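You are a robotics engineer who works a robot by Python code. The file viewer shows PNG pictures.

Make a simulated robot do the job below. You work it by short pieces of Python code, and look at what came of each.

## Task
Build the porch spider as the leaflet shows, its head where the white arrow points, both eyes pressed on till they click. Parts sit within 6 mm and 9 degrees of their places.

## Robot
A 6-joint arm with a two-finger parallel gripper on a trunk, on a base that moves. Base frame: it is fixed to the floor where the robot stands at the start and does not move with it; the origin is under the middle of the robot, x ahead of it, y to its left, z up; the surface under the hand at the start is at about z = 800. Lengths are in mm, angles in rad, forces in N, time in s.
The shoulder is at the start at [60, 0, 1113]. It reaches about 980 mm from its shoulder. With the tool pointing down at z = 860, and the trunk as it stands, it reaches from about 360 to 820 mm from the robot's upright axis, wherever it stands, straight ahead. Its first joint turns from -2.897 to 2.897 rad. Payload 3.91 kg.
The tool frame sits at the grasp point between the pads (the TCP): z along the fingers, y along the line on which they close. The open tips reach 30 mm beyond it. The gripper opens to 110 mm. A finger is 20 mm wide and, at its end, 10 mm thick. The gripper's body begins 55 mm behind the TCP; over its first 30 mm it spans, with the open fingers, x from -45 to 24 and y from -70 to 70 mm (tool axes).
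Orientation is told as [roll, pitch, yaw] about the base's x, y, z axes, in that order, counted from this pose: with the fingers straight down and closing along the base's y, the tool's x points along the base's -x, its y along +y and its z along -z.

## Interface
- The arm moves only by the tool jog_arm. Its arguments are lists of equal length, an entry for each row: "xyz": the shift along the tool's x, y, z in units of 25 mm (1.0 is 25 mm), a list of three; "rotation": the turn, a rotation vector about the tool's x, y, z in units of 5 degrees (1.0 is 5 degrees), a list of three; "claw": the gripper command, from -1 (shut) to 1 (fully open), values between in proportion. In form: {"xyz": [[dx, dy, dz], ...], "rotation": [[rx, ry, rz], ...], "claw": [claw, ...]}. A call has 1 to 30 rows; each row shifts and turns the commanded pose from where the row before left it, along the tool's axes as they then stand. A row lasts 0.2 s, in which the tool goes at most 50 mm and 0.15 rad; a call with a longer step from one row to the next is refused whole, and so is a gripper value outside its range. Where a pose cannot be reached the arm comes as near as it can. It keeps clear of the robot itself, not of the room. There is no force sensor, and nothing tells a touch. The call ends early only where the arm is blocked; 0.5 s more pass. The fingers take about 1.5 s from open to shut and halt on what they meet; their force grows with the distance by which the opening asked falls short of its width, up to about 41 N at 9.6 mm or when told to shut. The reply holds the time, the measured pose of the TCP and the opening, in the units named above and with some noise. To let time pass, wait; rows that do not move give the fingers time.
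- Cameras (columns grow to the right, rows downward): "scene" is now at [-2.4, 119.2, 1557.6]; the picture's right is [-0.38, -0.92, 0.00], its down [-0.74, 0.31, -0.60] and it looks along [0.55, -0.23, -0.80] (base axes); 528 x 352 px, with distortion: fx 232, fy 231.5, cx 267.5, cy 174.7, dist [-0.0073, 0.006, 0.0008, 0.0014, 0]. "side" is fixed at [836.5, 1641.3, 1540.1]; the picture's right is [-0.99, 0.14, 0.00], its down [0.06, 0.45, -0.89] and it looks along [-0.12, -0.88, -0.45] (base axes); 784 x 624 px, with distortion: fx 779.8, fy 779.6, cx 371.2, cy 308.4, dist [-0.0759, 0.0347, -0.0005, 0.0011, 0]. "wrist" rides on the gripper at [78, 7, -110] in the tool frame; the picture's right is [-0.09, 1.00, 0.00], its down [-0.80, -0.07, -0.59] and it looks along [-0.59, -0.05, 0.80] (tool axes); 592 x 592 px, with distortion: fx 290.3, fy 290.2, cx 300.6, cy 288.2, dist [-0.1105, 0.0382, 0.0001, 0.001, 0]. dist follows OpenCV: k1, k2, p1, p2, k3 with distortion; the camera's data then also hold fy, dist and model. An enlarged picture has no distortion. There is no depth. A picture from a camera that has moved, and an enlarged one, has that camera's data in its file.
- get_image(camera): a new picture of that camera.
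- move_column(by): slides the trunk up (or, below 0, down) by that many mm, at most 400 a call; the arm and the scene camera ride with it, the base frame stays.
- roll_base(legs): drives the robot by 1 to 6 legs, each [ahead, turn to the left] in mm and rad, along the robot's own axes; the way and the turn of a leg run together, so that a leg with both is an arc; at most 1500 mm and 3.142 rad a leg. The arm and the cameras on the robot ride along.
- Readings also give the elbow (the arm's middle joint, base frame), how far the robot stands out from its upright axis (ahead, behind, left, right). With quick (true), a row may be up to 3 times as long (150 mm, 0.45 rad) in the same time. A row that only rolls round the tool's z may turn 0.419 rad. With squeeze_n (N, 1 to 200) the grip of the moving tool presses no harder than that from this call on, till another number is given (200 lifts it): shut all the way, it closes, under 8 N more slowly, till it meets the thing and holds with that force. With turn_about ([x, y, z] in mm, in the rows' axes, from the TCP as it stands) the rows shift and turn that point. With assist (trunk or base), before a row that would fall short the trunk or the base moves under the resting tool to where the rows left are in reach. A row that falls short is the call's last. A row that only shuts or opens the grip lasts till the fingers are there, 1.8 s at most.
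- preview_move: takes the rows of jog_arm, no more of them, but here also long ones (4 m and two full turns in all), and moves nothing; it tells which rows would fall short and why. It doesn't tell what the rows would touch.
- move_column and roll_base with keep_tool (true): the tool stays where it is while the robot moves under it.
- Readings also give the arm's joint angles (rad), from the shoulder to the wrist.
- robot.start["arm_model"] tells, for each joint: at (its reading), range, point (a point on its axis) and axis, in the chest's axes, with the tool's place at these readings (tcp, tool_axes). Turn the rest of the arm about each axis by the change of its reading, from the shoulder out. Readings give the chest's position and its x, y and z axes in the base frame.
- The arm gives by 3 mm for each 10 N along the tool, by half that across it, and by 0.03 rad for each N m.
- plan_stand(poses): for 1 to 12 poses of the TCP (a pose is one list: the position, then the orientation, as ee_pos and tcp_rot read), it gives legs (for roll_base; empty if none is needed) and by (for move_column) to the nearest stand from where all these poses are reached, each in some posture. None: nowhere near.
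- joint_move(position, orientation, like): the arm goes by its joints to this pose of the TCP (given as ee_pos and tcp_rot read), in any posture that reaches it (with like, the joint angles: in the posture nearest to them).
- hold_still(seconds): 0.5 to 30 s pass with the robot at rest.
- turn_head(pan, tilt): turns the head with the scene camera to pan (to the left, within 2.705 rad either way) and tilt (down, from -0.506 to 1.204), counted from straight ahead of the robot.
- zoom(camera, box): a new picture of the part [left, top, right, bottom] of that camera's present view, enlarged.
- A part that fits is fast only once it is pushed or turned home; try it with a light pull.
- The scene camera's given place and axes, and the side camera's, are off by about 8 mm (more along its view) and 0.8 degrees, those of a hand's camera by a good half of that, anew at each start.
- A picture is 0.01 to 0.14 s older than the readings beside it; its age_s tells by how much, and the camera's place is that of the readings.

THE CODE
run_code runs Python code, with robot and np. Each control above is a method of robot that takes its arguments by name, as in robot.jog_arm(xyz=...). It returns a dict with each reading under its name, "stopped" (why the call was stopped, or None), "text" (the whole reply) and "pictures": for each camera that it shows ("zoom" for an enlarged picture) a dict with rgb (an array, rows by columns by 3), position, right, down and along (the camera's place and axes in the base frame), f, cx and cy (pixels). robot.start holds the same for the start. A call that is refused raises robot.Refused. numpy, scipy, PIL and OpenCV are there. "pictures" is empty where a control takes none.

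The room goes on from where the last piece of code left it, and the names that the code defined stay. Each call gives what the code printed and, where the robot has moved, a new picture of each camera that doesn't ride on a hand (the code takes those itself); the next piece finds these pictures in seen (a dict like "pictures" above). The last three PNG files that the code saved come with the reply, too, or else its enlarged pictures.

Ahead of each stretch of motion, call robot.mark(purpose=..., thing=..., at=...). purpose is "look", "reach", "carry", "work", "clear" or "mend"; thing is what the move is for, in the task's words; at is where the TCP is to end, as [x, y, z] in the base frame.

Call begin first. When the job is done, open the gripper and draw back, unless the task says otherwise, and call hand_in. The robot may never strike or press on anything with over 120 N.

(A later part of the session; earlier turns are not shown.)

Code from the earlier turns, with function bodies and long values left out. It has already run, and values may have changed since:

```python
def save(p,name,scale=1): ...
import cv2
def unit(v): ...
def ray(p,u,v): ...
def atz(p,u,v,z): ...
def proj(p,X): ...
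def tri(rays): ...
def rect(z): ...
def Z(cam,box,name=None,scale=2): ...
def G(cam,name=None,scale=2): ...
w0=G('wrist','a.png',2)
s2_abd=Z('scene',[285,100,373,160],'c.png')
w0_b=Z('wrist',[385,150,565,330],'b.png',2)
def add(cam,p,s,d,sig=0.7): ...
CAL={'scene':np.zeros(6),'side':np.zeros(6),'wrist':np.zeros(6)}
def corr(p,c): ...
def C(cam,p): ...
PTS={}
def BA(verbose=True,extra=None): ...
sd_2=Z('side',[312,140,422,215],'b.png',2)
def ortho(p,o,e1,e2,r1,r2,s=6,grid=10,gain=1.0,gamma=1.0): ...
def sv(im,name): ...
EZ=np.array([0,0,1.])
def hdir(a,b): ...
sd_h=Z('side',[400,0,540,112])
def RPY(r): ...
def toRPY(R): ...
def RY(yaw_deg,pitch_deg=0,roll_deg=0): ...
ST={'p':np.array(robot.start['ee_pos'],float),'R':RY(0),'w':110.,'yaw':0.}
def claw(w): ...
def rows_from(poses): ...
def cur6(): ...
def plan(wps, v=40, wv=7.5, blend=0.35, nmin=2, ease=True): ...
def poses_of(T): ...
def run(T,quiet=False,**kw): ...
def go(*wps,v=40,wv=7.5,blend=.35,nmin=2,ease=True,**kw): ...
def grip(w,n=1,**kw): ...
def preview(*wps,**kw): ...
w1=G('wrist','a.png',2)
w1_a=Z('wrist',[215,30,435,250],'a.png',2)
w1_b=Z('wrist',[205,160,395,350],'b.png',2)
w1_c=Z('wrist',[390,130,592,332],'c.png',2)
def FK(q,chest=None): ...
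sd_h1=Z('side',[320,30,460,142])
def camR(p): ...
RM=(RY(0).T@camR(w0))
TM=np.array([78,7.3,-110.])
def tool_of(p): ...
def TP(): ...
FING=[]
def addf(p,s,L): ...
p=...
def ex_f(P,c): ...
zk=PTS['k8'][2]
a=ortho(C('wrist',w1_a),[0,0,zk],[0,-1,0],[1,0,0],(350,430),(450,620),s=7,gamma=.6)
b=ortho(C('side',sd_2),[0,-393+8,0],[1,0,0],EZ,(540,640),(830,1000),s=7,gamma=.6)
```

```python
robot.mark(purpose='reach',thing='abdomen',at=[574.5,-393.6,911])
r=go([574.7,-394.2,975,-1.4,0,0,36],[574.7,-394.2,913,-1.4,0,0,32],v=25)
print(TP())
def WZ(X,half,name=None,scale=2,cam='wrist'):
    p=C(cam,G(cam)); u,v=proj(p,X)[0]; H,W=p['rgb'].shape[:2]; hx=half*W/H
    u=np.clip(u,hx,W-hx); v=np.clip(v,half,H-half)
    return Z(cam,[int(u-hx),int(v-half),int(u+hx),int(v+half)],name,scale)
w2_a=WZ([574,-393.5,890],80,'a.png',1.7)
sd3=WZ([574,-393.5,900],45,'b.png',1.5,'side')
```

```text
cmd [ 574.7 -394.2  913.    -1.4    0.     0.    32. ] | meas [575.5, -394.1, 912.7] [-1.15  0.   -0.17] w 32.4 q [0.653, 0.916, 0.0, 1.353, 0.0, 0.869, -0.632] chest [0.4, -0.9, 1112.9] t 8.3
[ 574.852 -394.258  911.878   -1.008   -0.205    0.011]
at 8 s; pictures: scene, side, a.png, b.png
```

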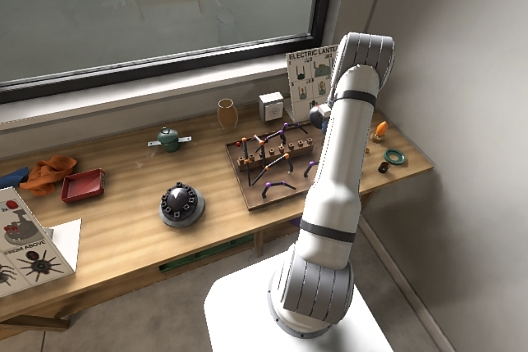

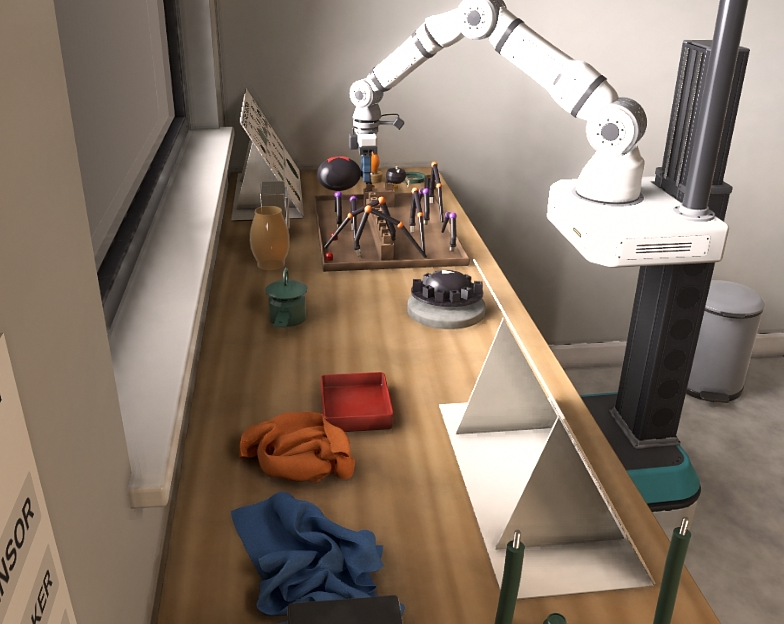

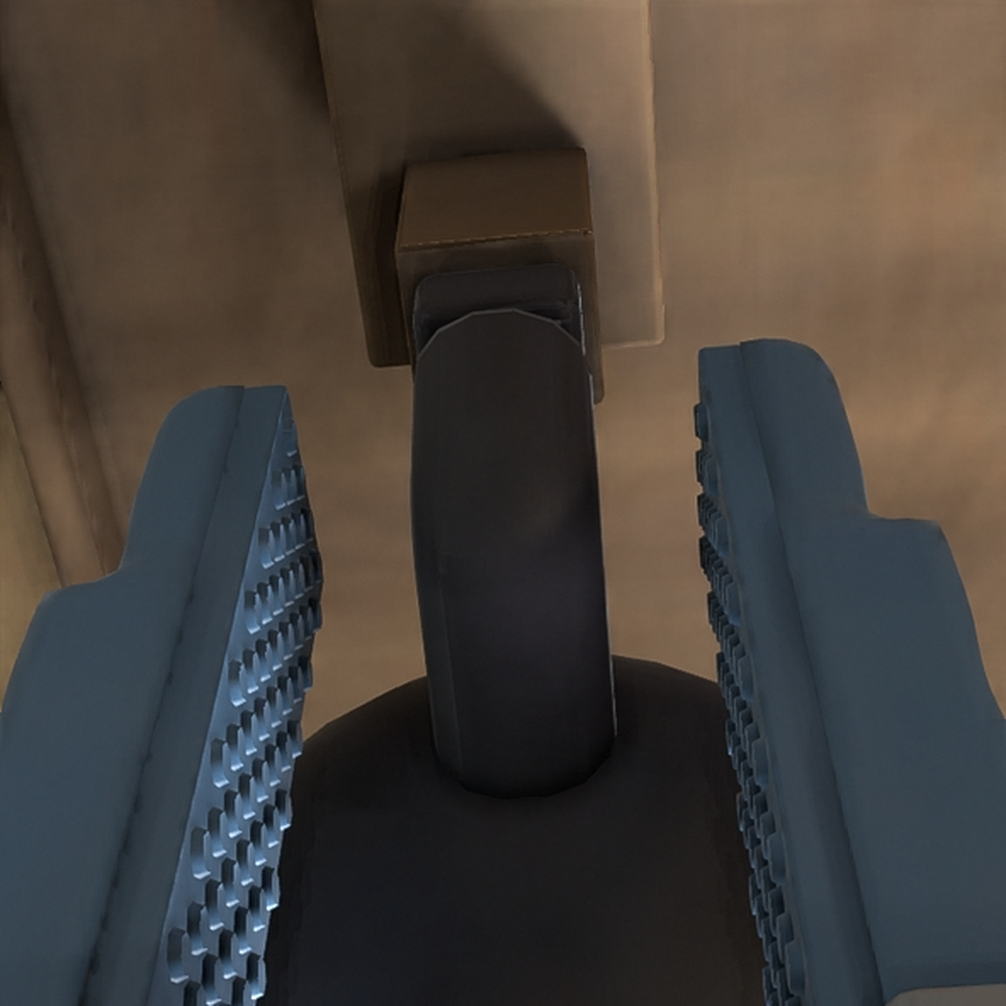

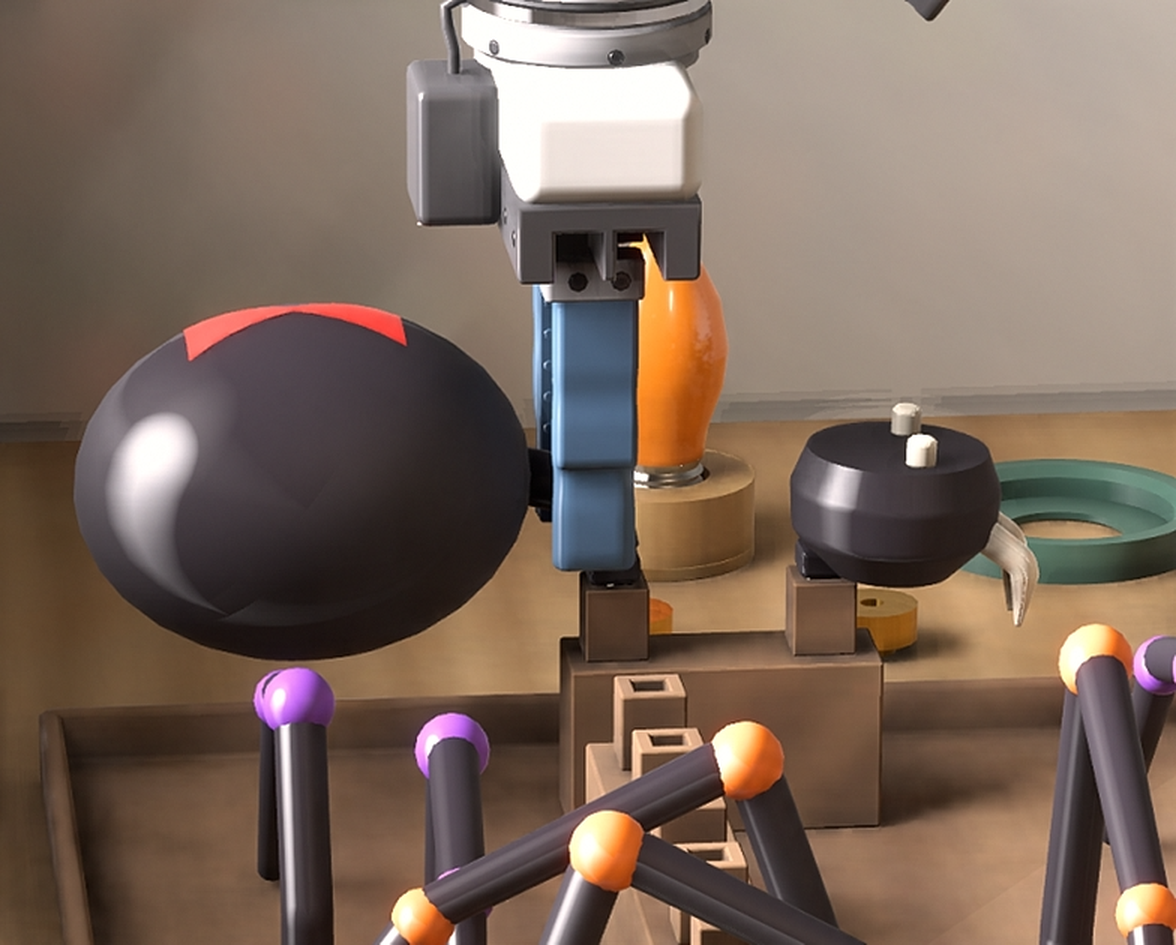

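```python
r=grip(0)
tp_g=TP(); print(tp_g)
w3_a=WZ([570,-393.5,875],50)
robot.mark(purpose='carry',thing='abdomen',at=[574.7,-394.2,990])
r=go([574.7,-394.2,935,-1.4,0,0,0],[574.7,-394.2,990,-1.4,0,0,0],v=18)
tp=TP(); print(tp)
w4_a=WZ(tp[:3]+[-5,0,-45],50)
sv(np.hstack([cv2.resize((255*(x['rgb']/255.)**.6).astype(np.uint8),None,fx=1.3,fy=1.3,interpolation=cv2.INTER_CUBIC) for x in (w3_a,w4_a)]),'a.png')
sd4=WZ(tp[:3]+[20,0,-35],40,'b.png',1.5,'side')
```

```text
cmd [ 574.7 -394.2  913.    -1.4    0.     0.     0. ] | meas [574.8, -393.8, 912.7] [-1.15  0.06 -0.17] w 14.1 q [0.653, 0.915, 0.0, 1.354, -0.002, 0.871, -0.63] chest [0.0, -0.8, 1112.9] t 9.1
[ 574.285 -394.975  912.822   -1.18    -0.081   -0.087]
cmd [ 574.7 -394.2  990.    -1.4    0.     0.     0. ] | meas [574.5, -394.0, 990.9] [-1.15  0.   -0.17] w 14.1 q [0.653, 0.808, 0.0, 1.33, 0.0, 1.002, -0.632] chest [0.3, -0.9, 1112.9] t 10.8
[ 573.88  -395.264  989.888   -1.099   -0.125   -0.138]
at 11 s; pictures: scene, side, a.png, b.png
```

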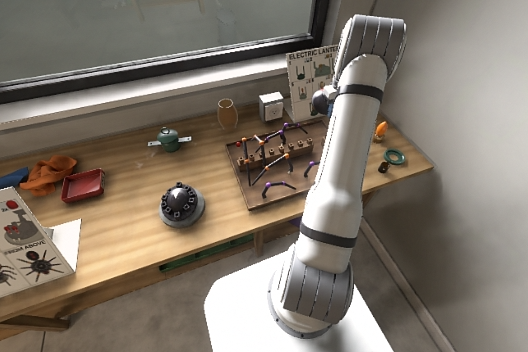

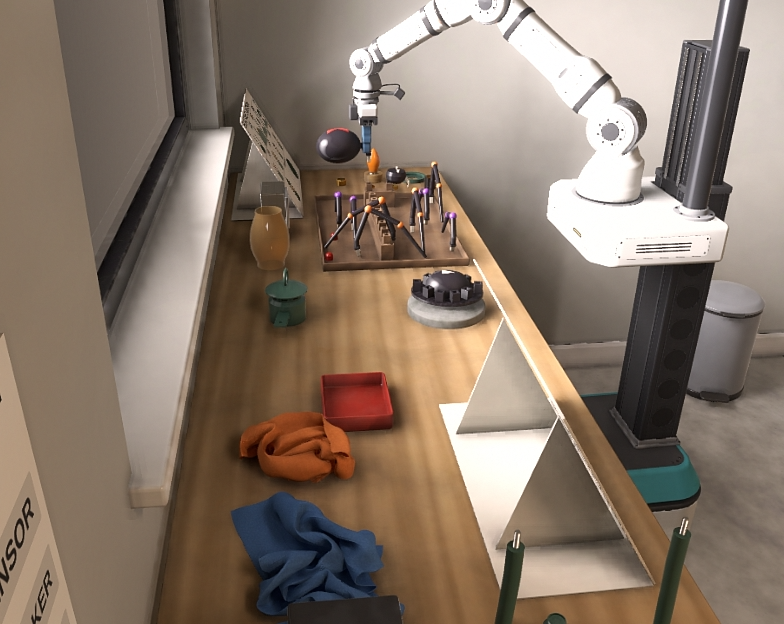

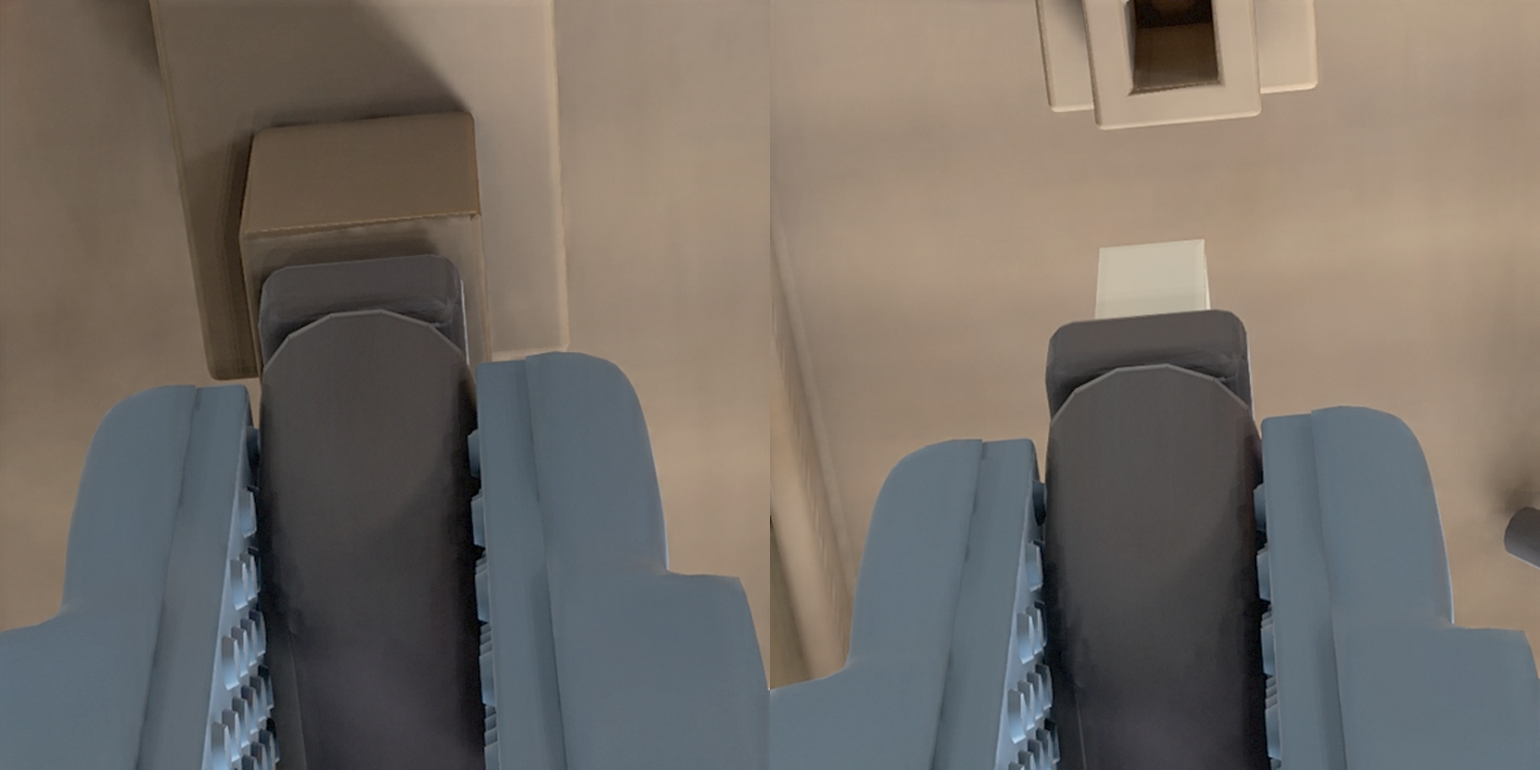

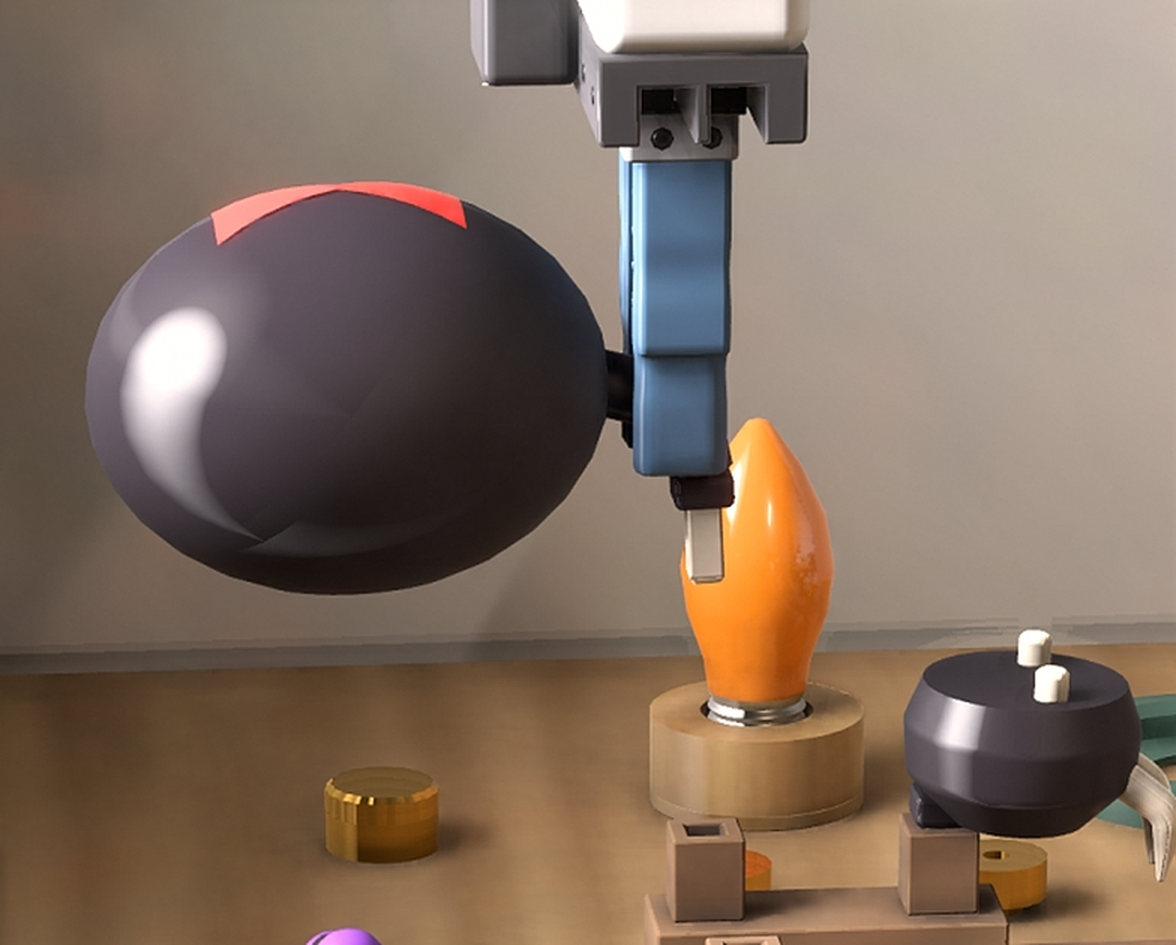

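```python
w4_b=WZ([569,-393.5,872],50)
robot.mark(purpose='carry',thing='abdomen',at=[557,229,945])
r=go([574,-370,1035,-2,0,0,0],[560,190,1035,-11,0,0,0],[557,228.5,948,-11.6,0,0,0],v=45)
tp=TP(); print(tp)
w5_a=WZ([530,235,867],100,'a.png',2)
sd5=WZ(tp[:3]+[-5,0,-60],25,None,1.5,'side')
sc5=WZ(tp[:3]+[-5,0,-60],25,'c.png',2,'scene')
e=np.array([np.cos(np.radians(-11.6)),np.sin(np.radians(-11.6)),0])
sv(ortho(C('side',sd5),[552,229.8+4,0],e,EZ,(-30,30),(845,935),s=12,gamma=.7,grid=5),'b.png')
```

```text
cmd [557.  228.5 948.  -11.6   0.    0.    0. ] | meas [554.5, 228.9, 948.5] [-11.46   0.11   0.23] w 14.1 q [-0.433, 0.654, 0.0, 1.768, 0.007, 0.716, 0.627] chest [0.3, -0.8, 1112.9] t 14.8
[554.733 229.707 948.141 -11.26    0.02    0.26 ]
at 15 s; pictures: scene, side, a.png, c.png, b.png
```

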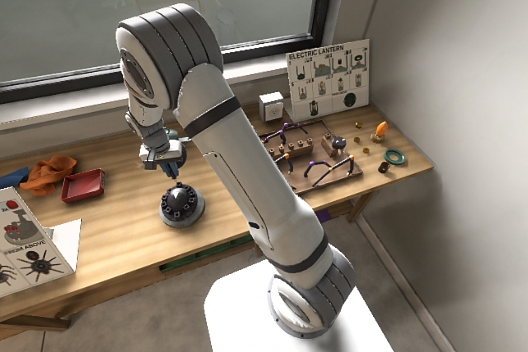

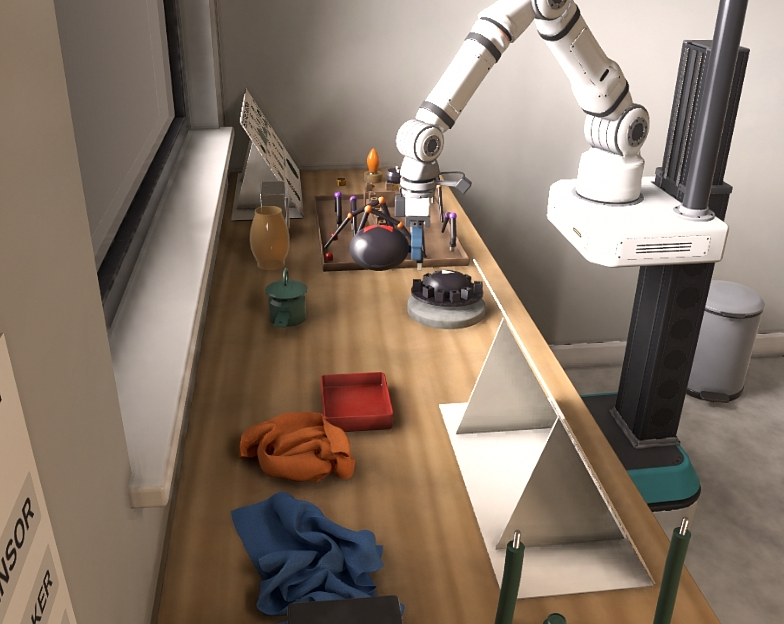

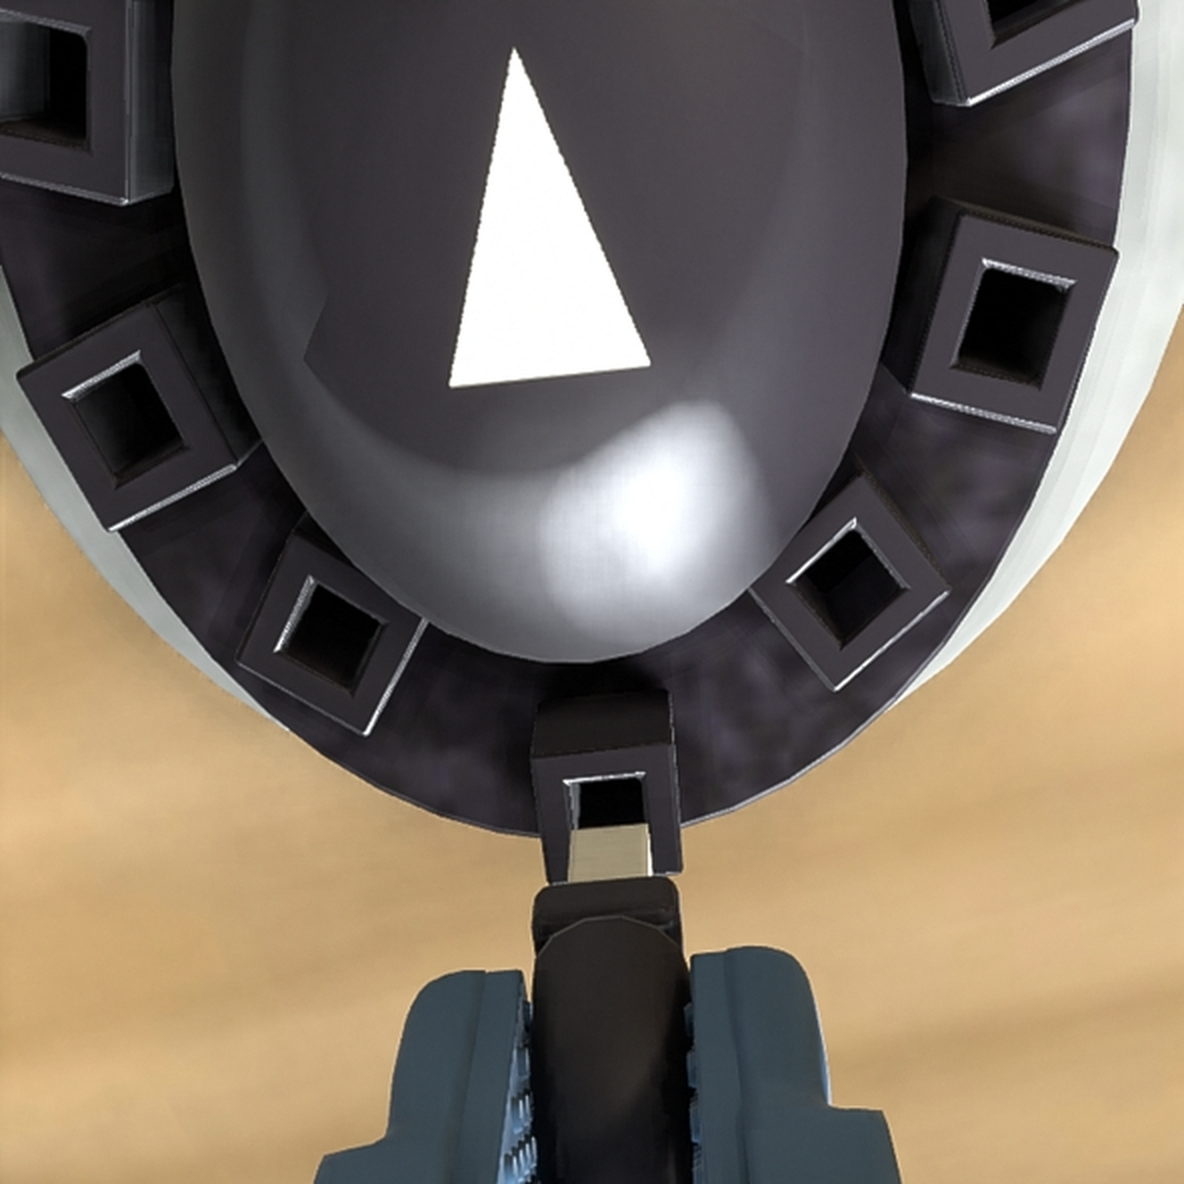

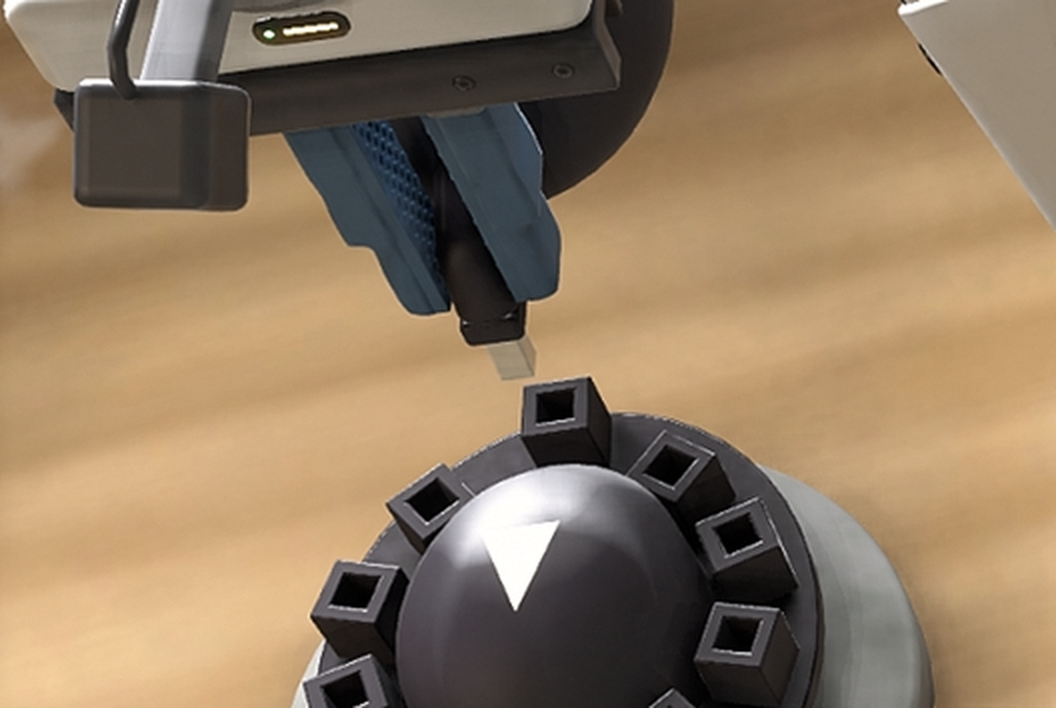

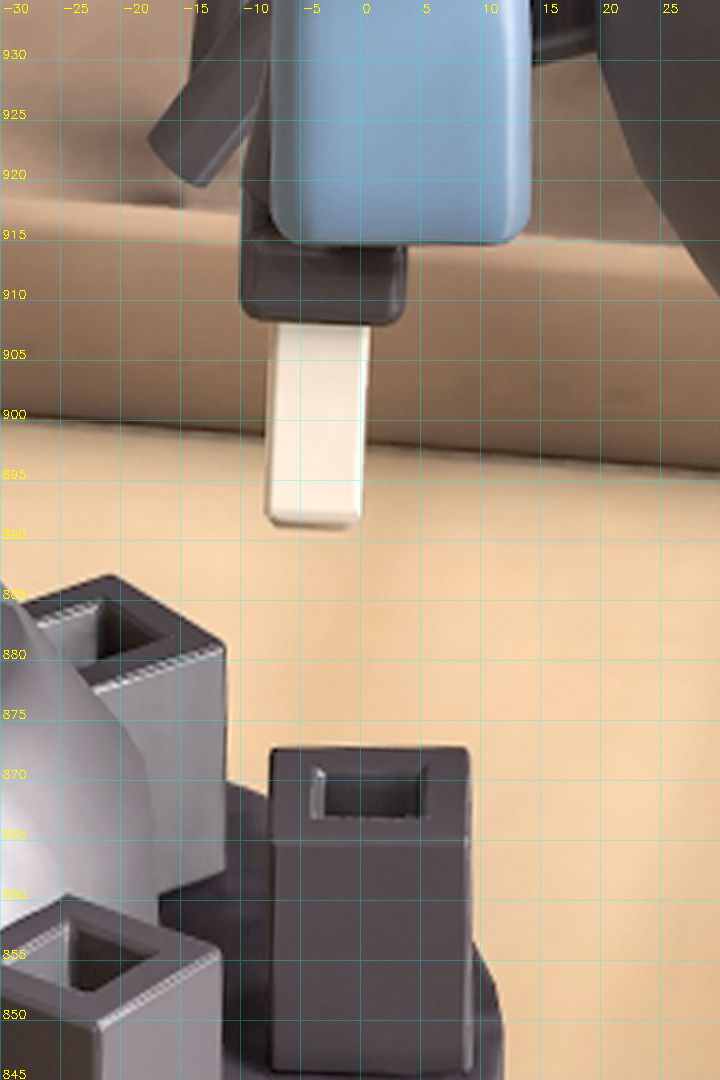

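```python
w5_b=Z('wrist',[160,0,430,270])
def sockimg(p,c,yaw,z,half=14,s=20,gamma=.5,grid=5,gain=1.0):
    e=np.array([np.cos(np.radians(yaw)),np.sin(np.radians(yaw)),0]); n=np.cross(EZ,e)
    return ortho(p,[c[0],c[1],z],-n,e,(-half,half),(-half,half),s=s,gamma=gamma,grid=grid,gain=gain)
sv(sockimg(C('wrist',w5_b),[491,242.4],-11.66,867.2,half=75,s=8,grid=10),'a.png')
w5_c=WZ([552,229.8,867],50)
a=sockimg(C('wrist',w5_c),[552,229.8],-11.66,867.2,half=16,s=20)
b=sockimg(C('wrist',w5_c),[552,229.8],-11.66,892.3,half=16,s=20)
sv(np.hstack([a,b]),'b.png')
```

```text
at 15 s; pictures: a.png, b.png
```

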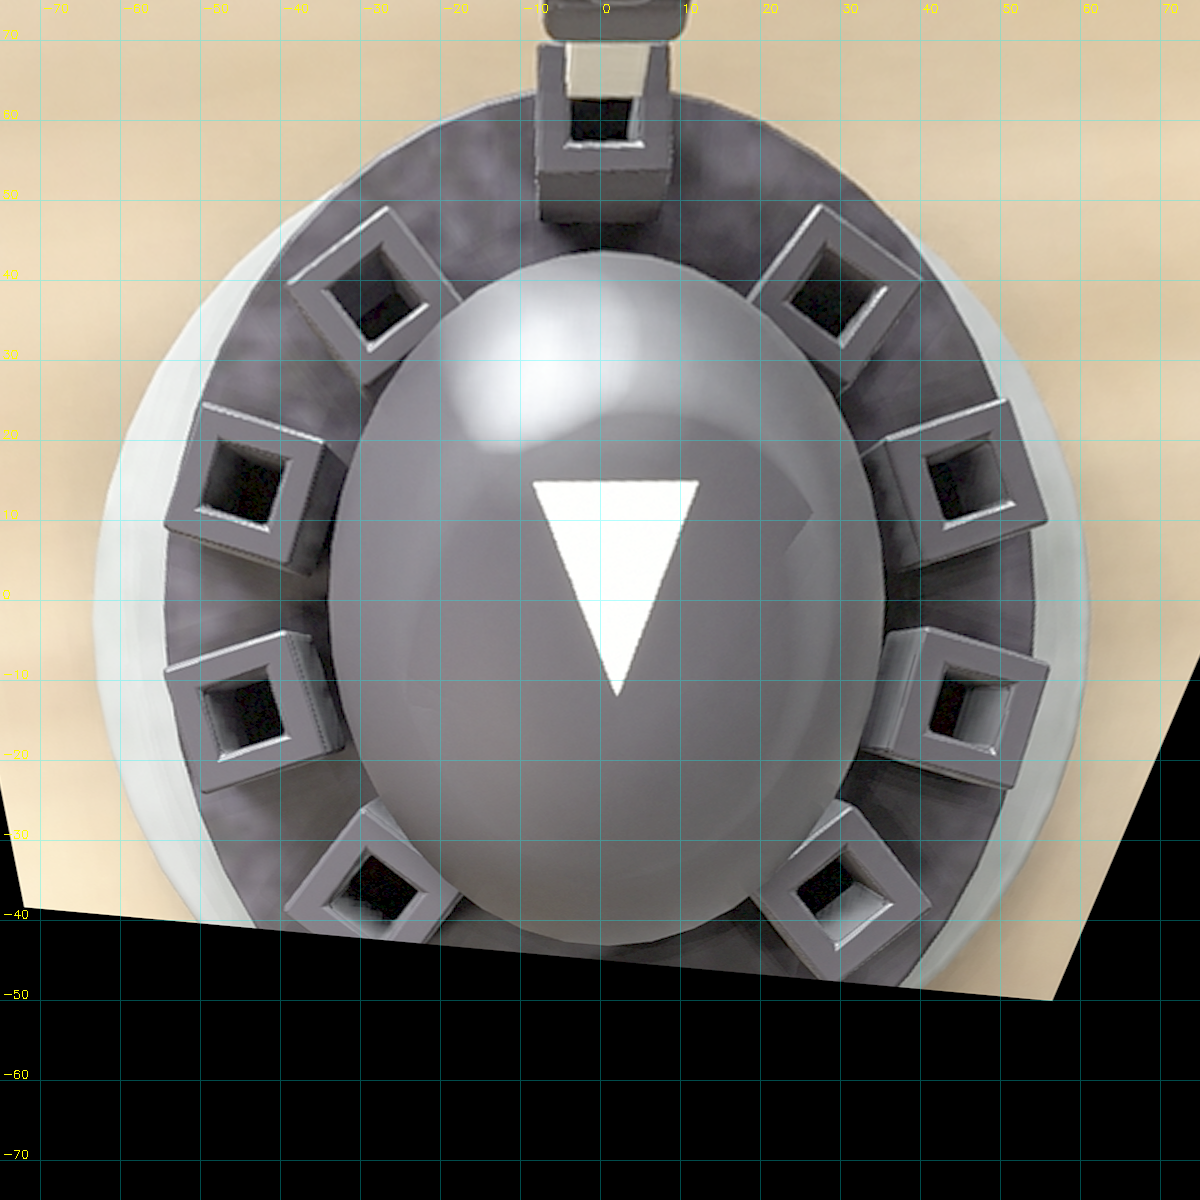

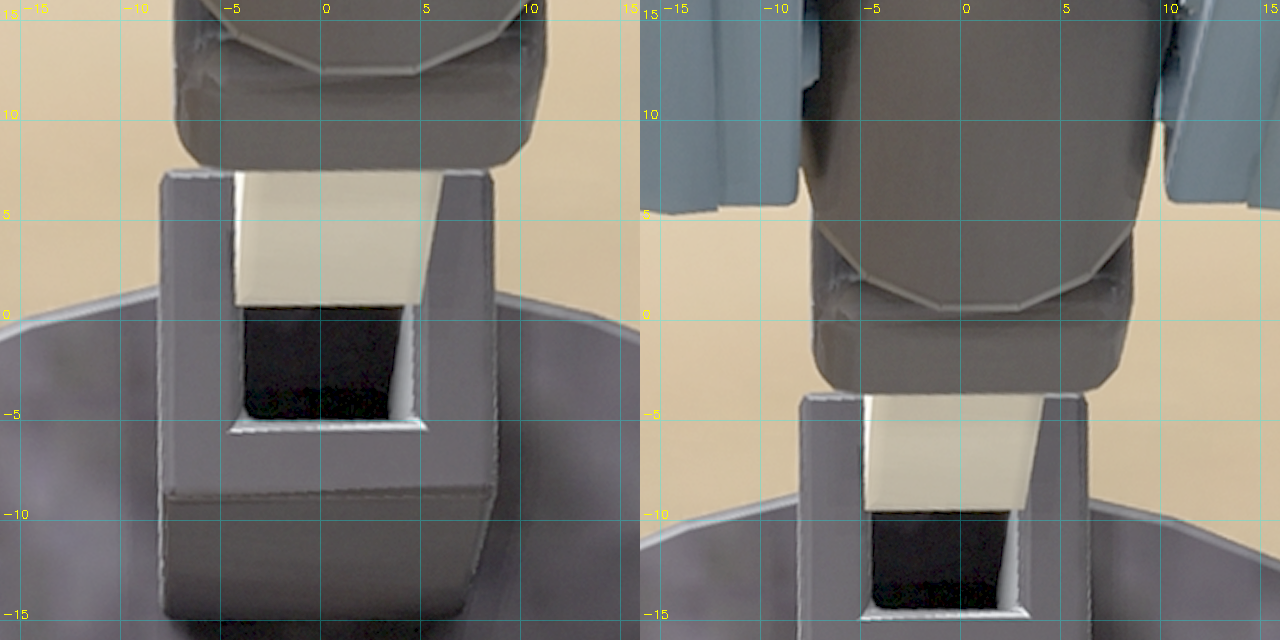

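```python
r=go([558.4,227.2,927.5,-11.6,-2.5,0,0],v=10)
tp=TP(); print(tp)
w6=WZ([552,229.8,867],50)
sd6=WZ([552,229.8,875],25,None,1.5,'side')
a=sockimg(C('wrist',w6),[552,229.8],-11.66,867.2,half=16,s=20)
b=ortho(C('side',sd6),[552+.8,229.8+3.9,0],e,EZ,(-16,16),(860,892),s=20,gamma=.7,grid=5)
sv(np.hstack([a,b]),'a.png')
```

```text
cmd [558.4 227.2 927.5 -11.6  -2.5   0.    0. ] | meas [556.9, 228.3, 927.4] [-11.34  -2.41   0.23] w 14.1 q [-0.438, 0.681, 0.0, 1.796, -0.04, 0.628, 0.67] chest [0.4, -0.8, 1112.9] t 16.1
[555.99  228.008 927.022 -11.317  -2.524   0.164]
at 16 s; pictures: scene, side, a.png
```

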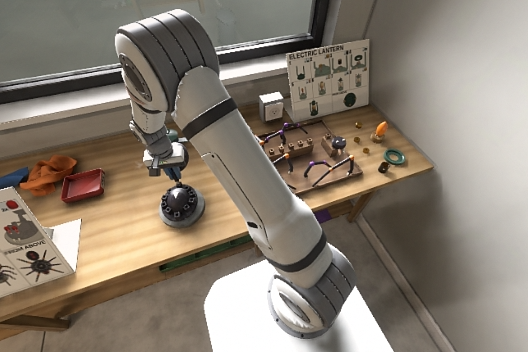

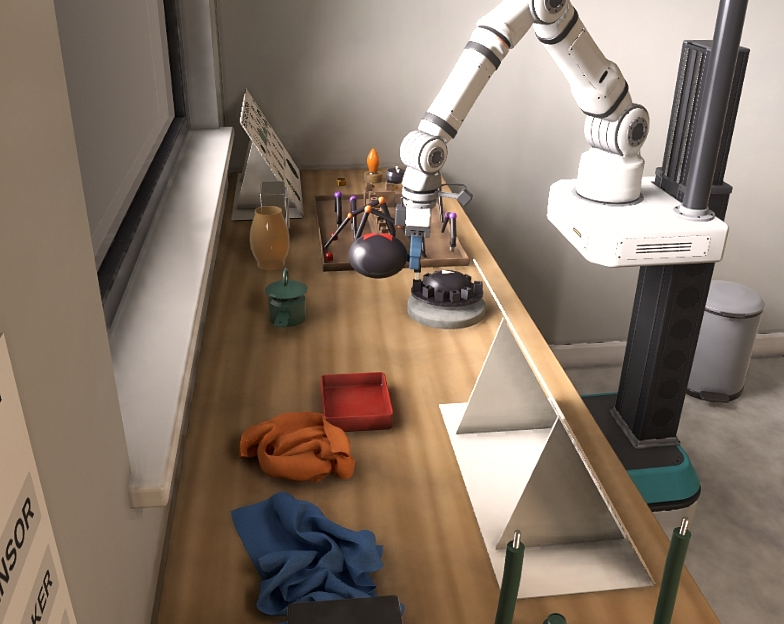

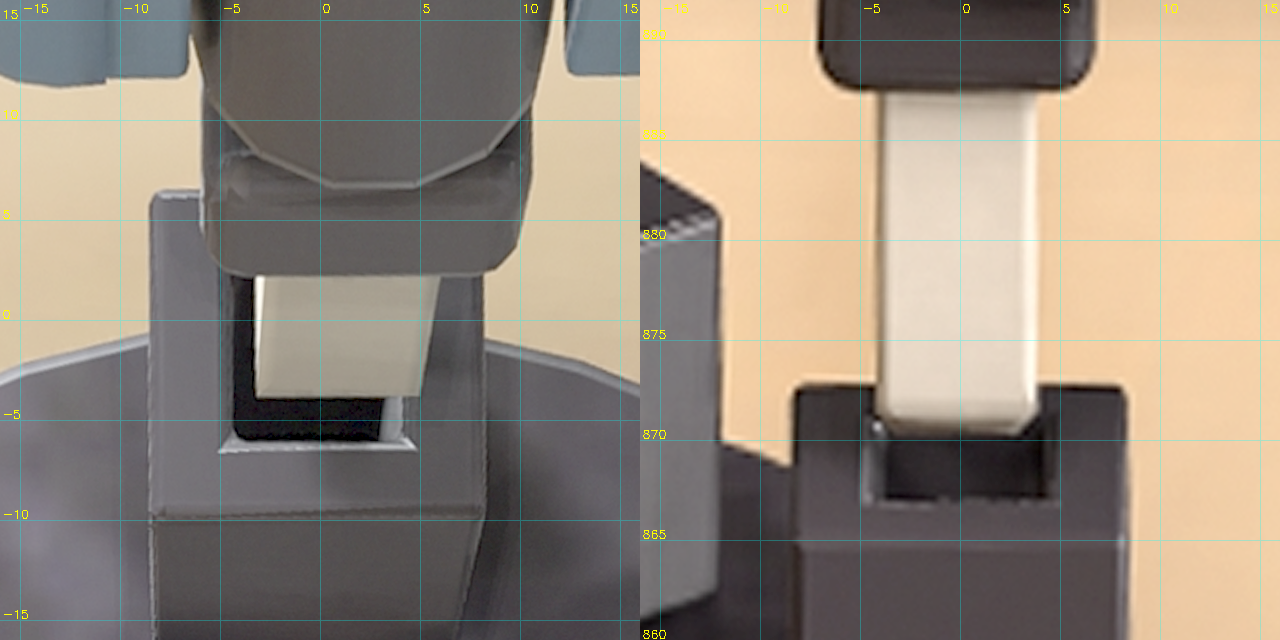

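```python
robot.mark(purpose='work',thing='abdomen',at=[556,228.7,905.5])
r=go([558.55,227.9,925.5,-11.6,-2.5,0,0],[558.55,227.9,903,-11.6,-2.5,0,0],v=5)
tp=TP(); print(tp)
w7=WZ([552,229.8,867],50)
sd7=WZ([552,229.8,870],25,None,1.5,'side')
a=sockimg(C('wrist',w7),[552,229.8],-11.66,867.2,half=16,s=20)
b=ortho(C('side',sd7),[552+.8,229.8+3.9,0],e,EZ,(-16,16),(850,882),s=20,gamma=.6,grid=5)
sv(np.hstack([a,b]),'a.png')
```

```text
cmd [558.55 227.9  903.   -11.6   -2.5    0.     0.  ] | meas [557.6, 229.4, 906.3] [-11.34  -2.35  -0.06] w 14.1 q [-0.44, 0.724, 0.0, 1.787, -0.044, 0.599, 0.675] chest [0.1, -1.5, 1113.5] t 17.6
[557.443 228.479 906.812 -11.299  -2.365  -0.002]
at 18 s; pictures: scene, side, a.png
```

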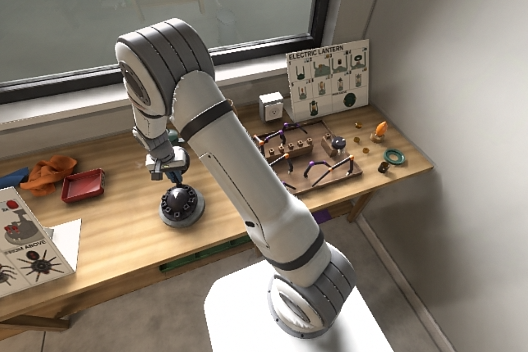

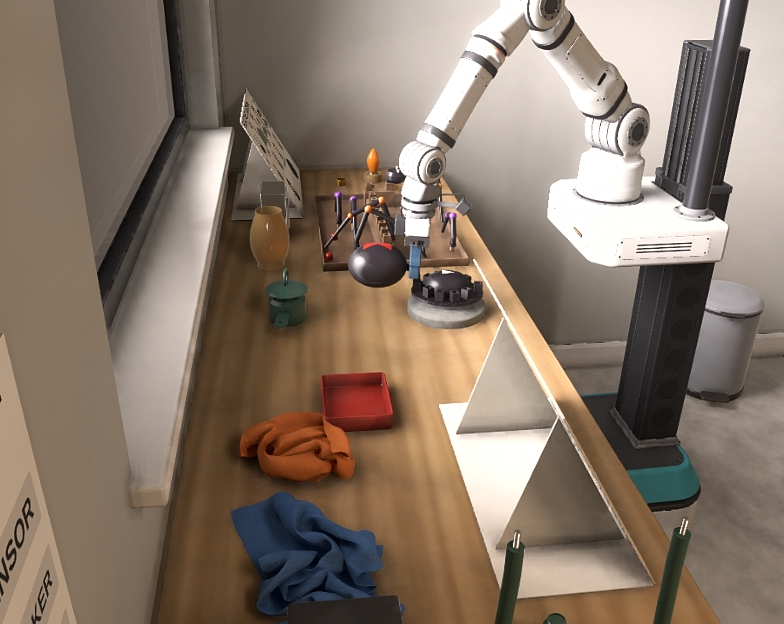

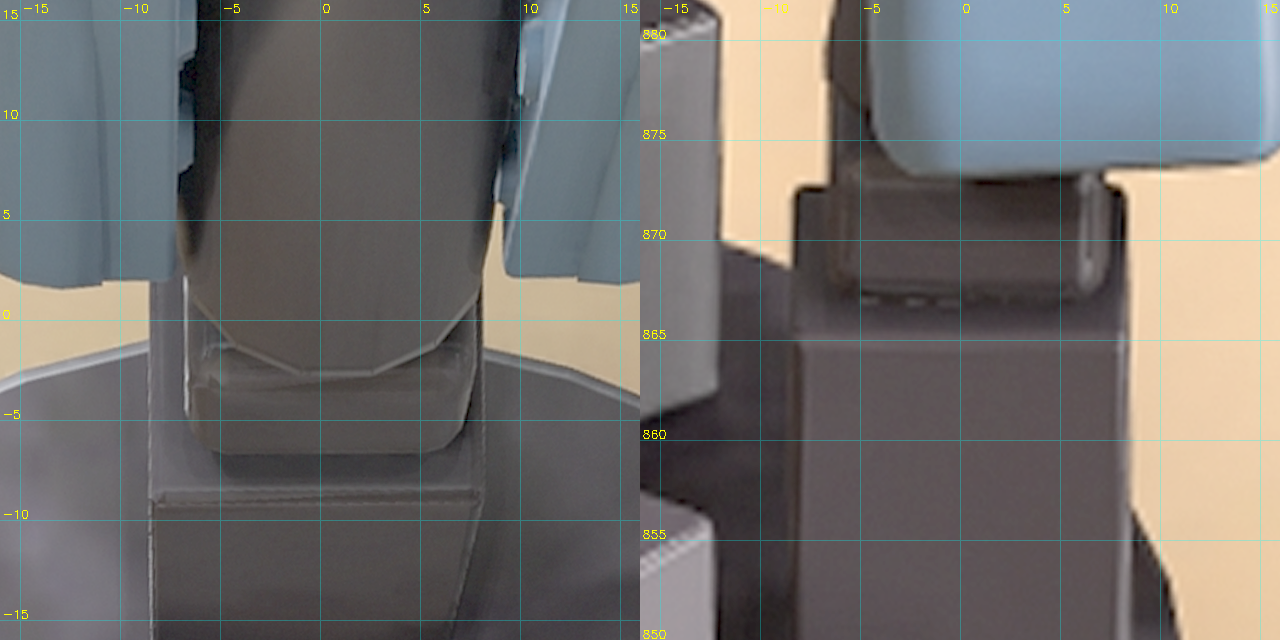

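```python
r=go([558.4,227.9,899.5,-11.6,-2.5,0,0],v=3)
tp=TP(); print(tp)
sd8=WZ([552,229.8,870],25,None,1.5,'side')
b2=ortho(C('side',sd8),[552+.8,229.8+3.9,0],e,EZ,(-16,16),(850,882),s=20,gamma=.6,grid=5)
sv(np.hstack([b,b2]),'a.png')
```

```text
cmd [558.4 227.9 899.5 -11.6  -2.5   0.    0. ] | meas [557.6, 229.2, 906.3] [-11.46  -2.35   0.23] w 14.1 q [-0.438, 0.723, 0.0, 1.789, -0.037, 0.597, 0.667] chest [-0.1, -1.5, 1113.5] t 18.3
[557.534 227.059 908.026 -11.274  -2.465   0.254]
at 18 s; pictures: scene, side, a.png
```

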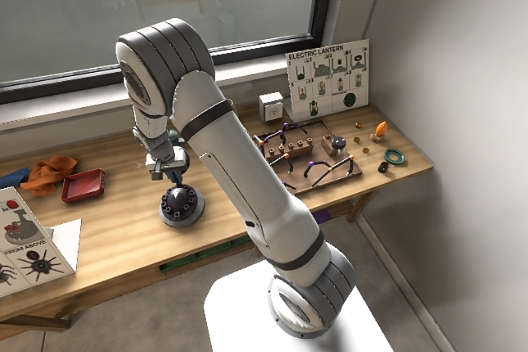

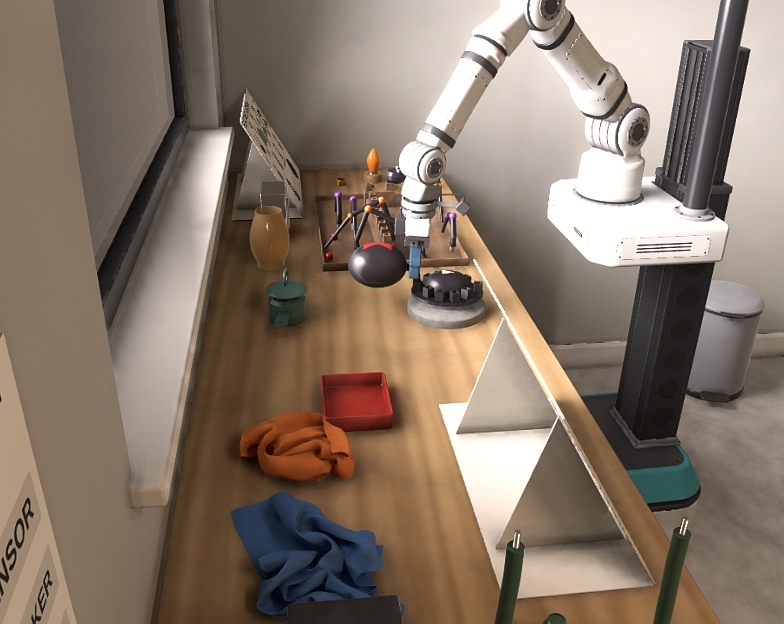

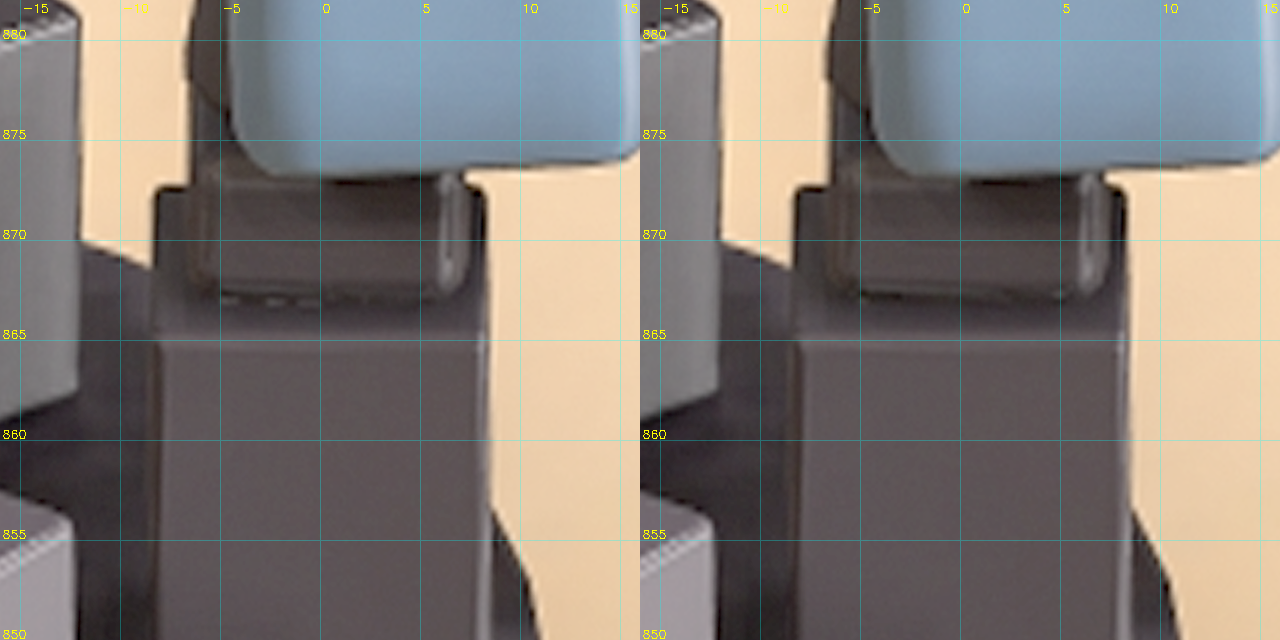

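```python
r=go([558.4,227.9,909,-11.6,-2.5,0,0],v=5)
sd9=WZ([552,229.8,870],25,None,1.5,'side')
b3=ortho(C('side',sd9),[552+.8,229.8+3.9,0],e,EZ,(-16,16),(850,882),s=20,gamma=.6,grid=5)
sv(np.hstack([b2,b3]),'a.png')
```

```text
cmd [558.4 227.9 909.  -11.6  -2.5   0.    0. ] | meas [557.4, 229.1, 906.5] [-11.4   -2.52   0.4 ] w 14.1 q [-0.438, 0.717, 0.0, 1.798, -0.038, 0.59, 0.668] chest [0.4, -0.0, 1112.5] t 19.2
at 19 s; pictures: scene, side, a.png
```

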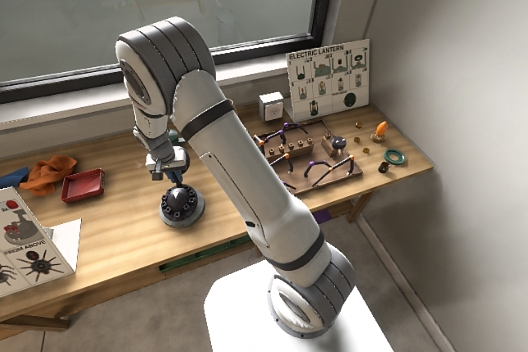

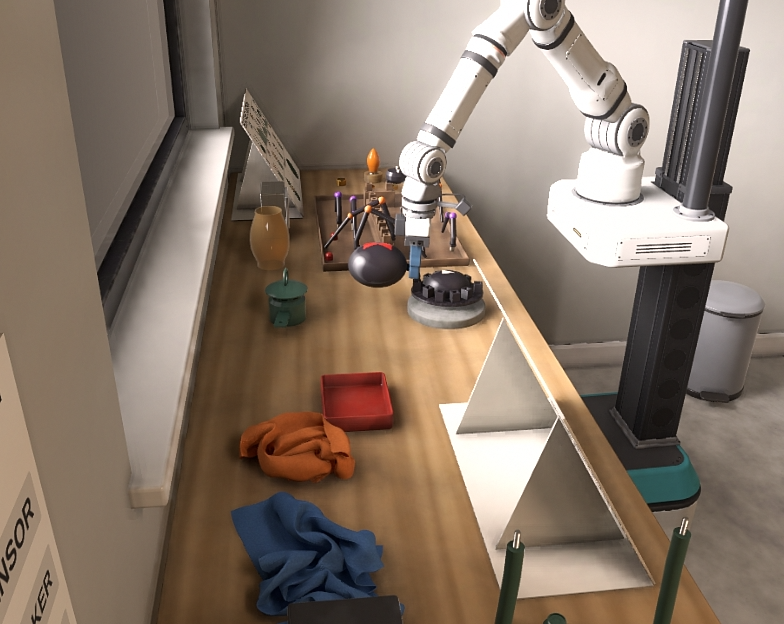

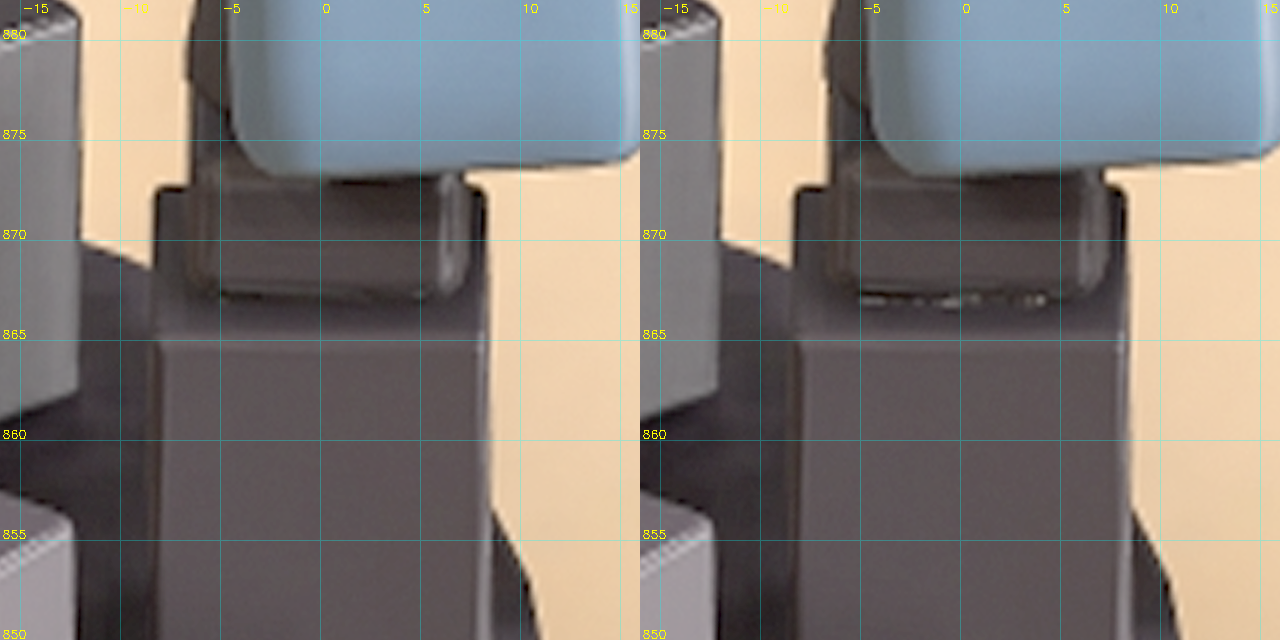

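```python
robot.mark(purpose='clear',thing='abdomen',at=[556,229,990])
t=cur6(); t[2]=906.7
t2=t.copy(); t2[6]=30
r=run([t,t2],quiet=True)
r=go([557,227.9,975,-11.6,-2.5,0,32],v=30,quiet=True)
robot.mark(purpose='reach',thing='head',at=[497,-391.8,908])
r=go([545,170,1015,-10,0,0,50],[499,-370,1015,-2,0,0,78],[497,-391.8,975,-1.4,0,0,78],[497,-391.8,909,-1.4,0,0,76],v=45)
tp=TP(); print(tp)
w8=WZ([494,-391.8,895],100,'a.png',1.7)
sd10=WZ([494,-391.8,895],35,'b.png',1.3,'side')
sc10=WZ([520,235,890],40,'c.png',2,'scene')
```

```text
cmd [ 497.  -391.8  909.    -1.4    0.     0.    76. ] | meas [496.1, -392.0, 909.3] [-1.43 -0.23 -0.11] w 76.7 q [0.733, 0.798, 0.0, 1.621, 0.0, 0.719, -0.707] chest [0.3, -0.3, 1112.8] t 25.9
[ 495.786 -393.47   909.36    -1.312   -0.25    -0.143]
at 26 s; pictures: scene, side, a.png, b.png, c.png
```

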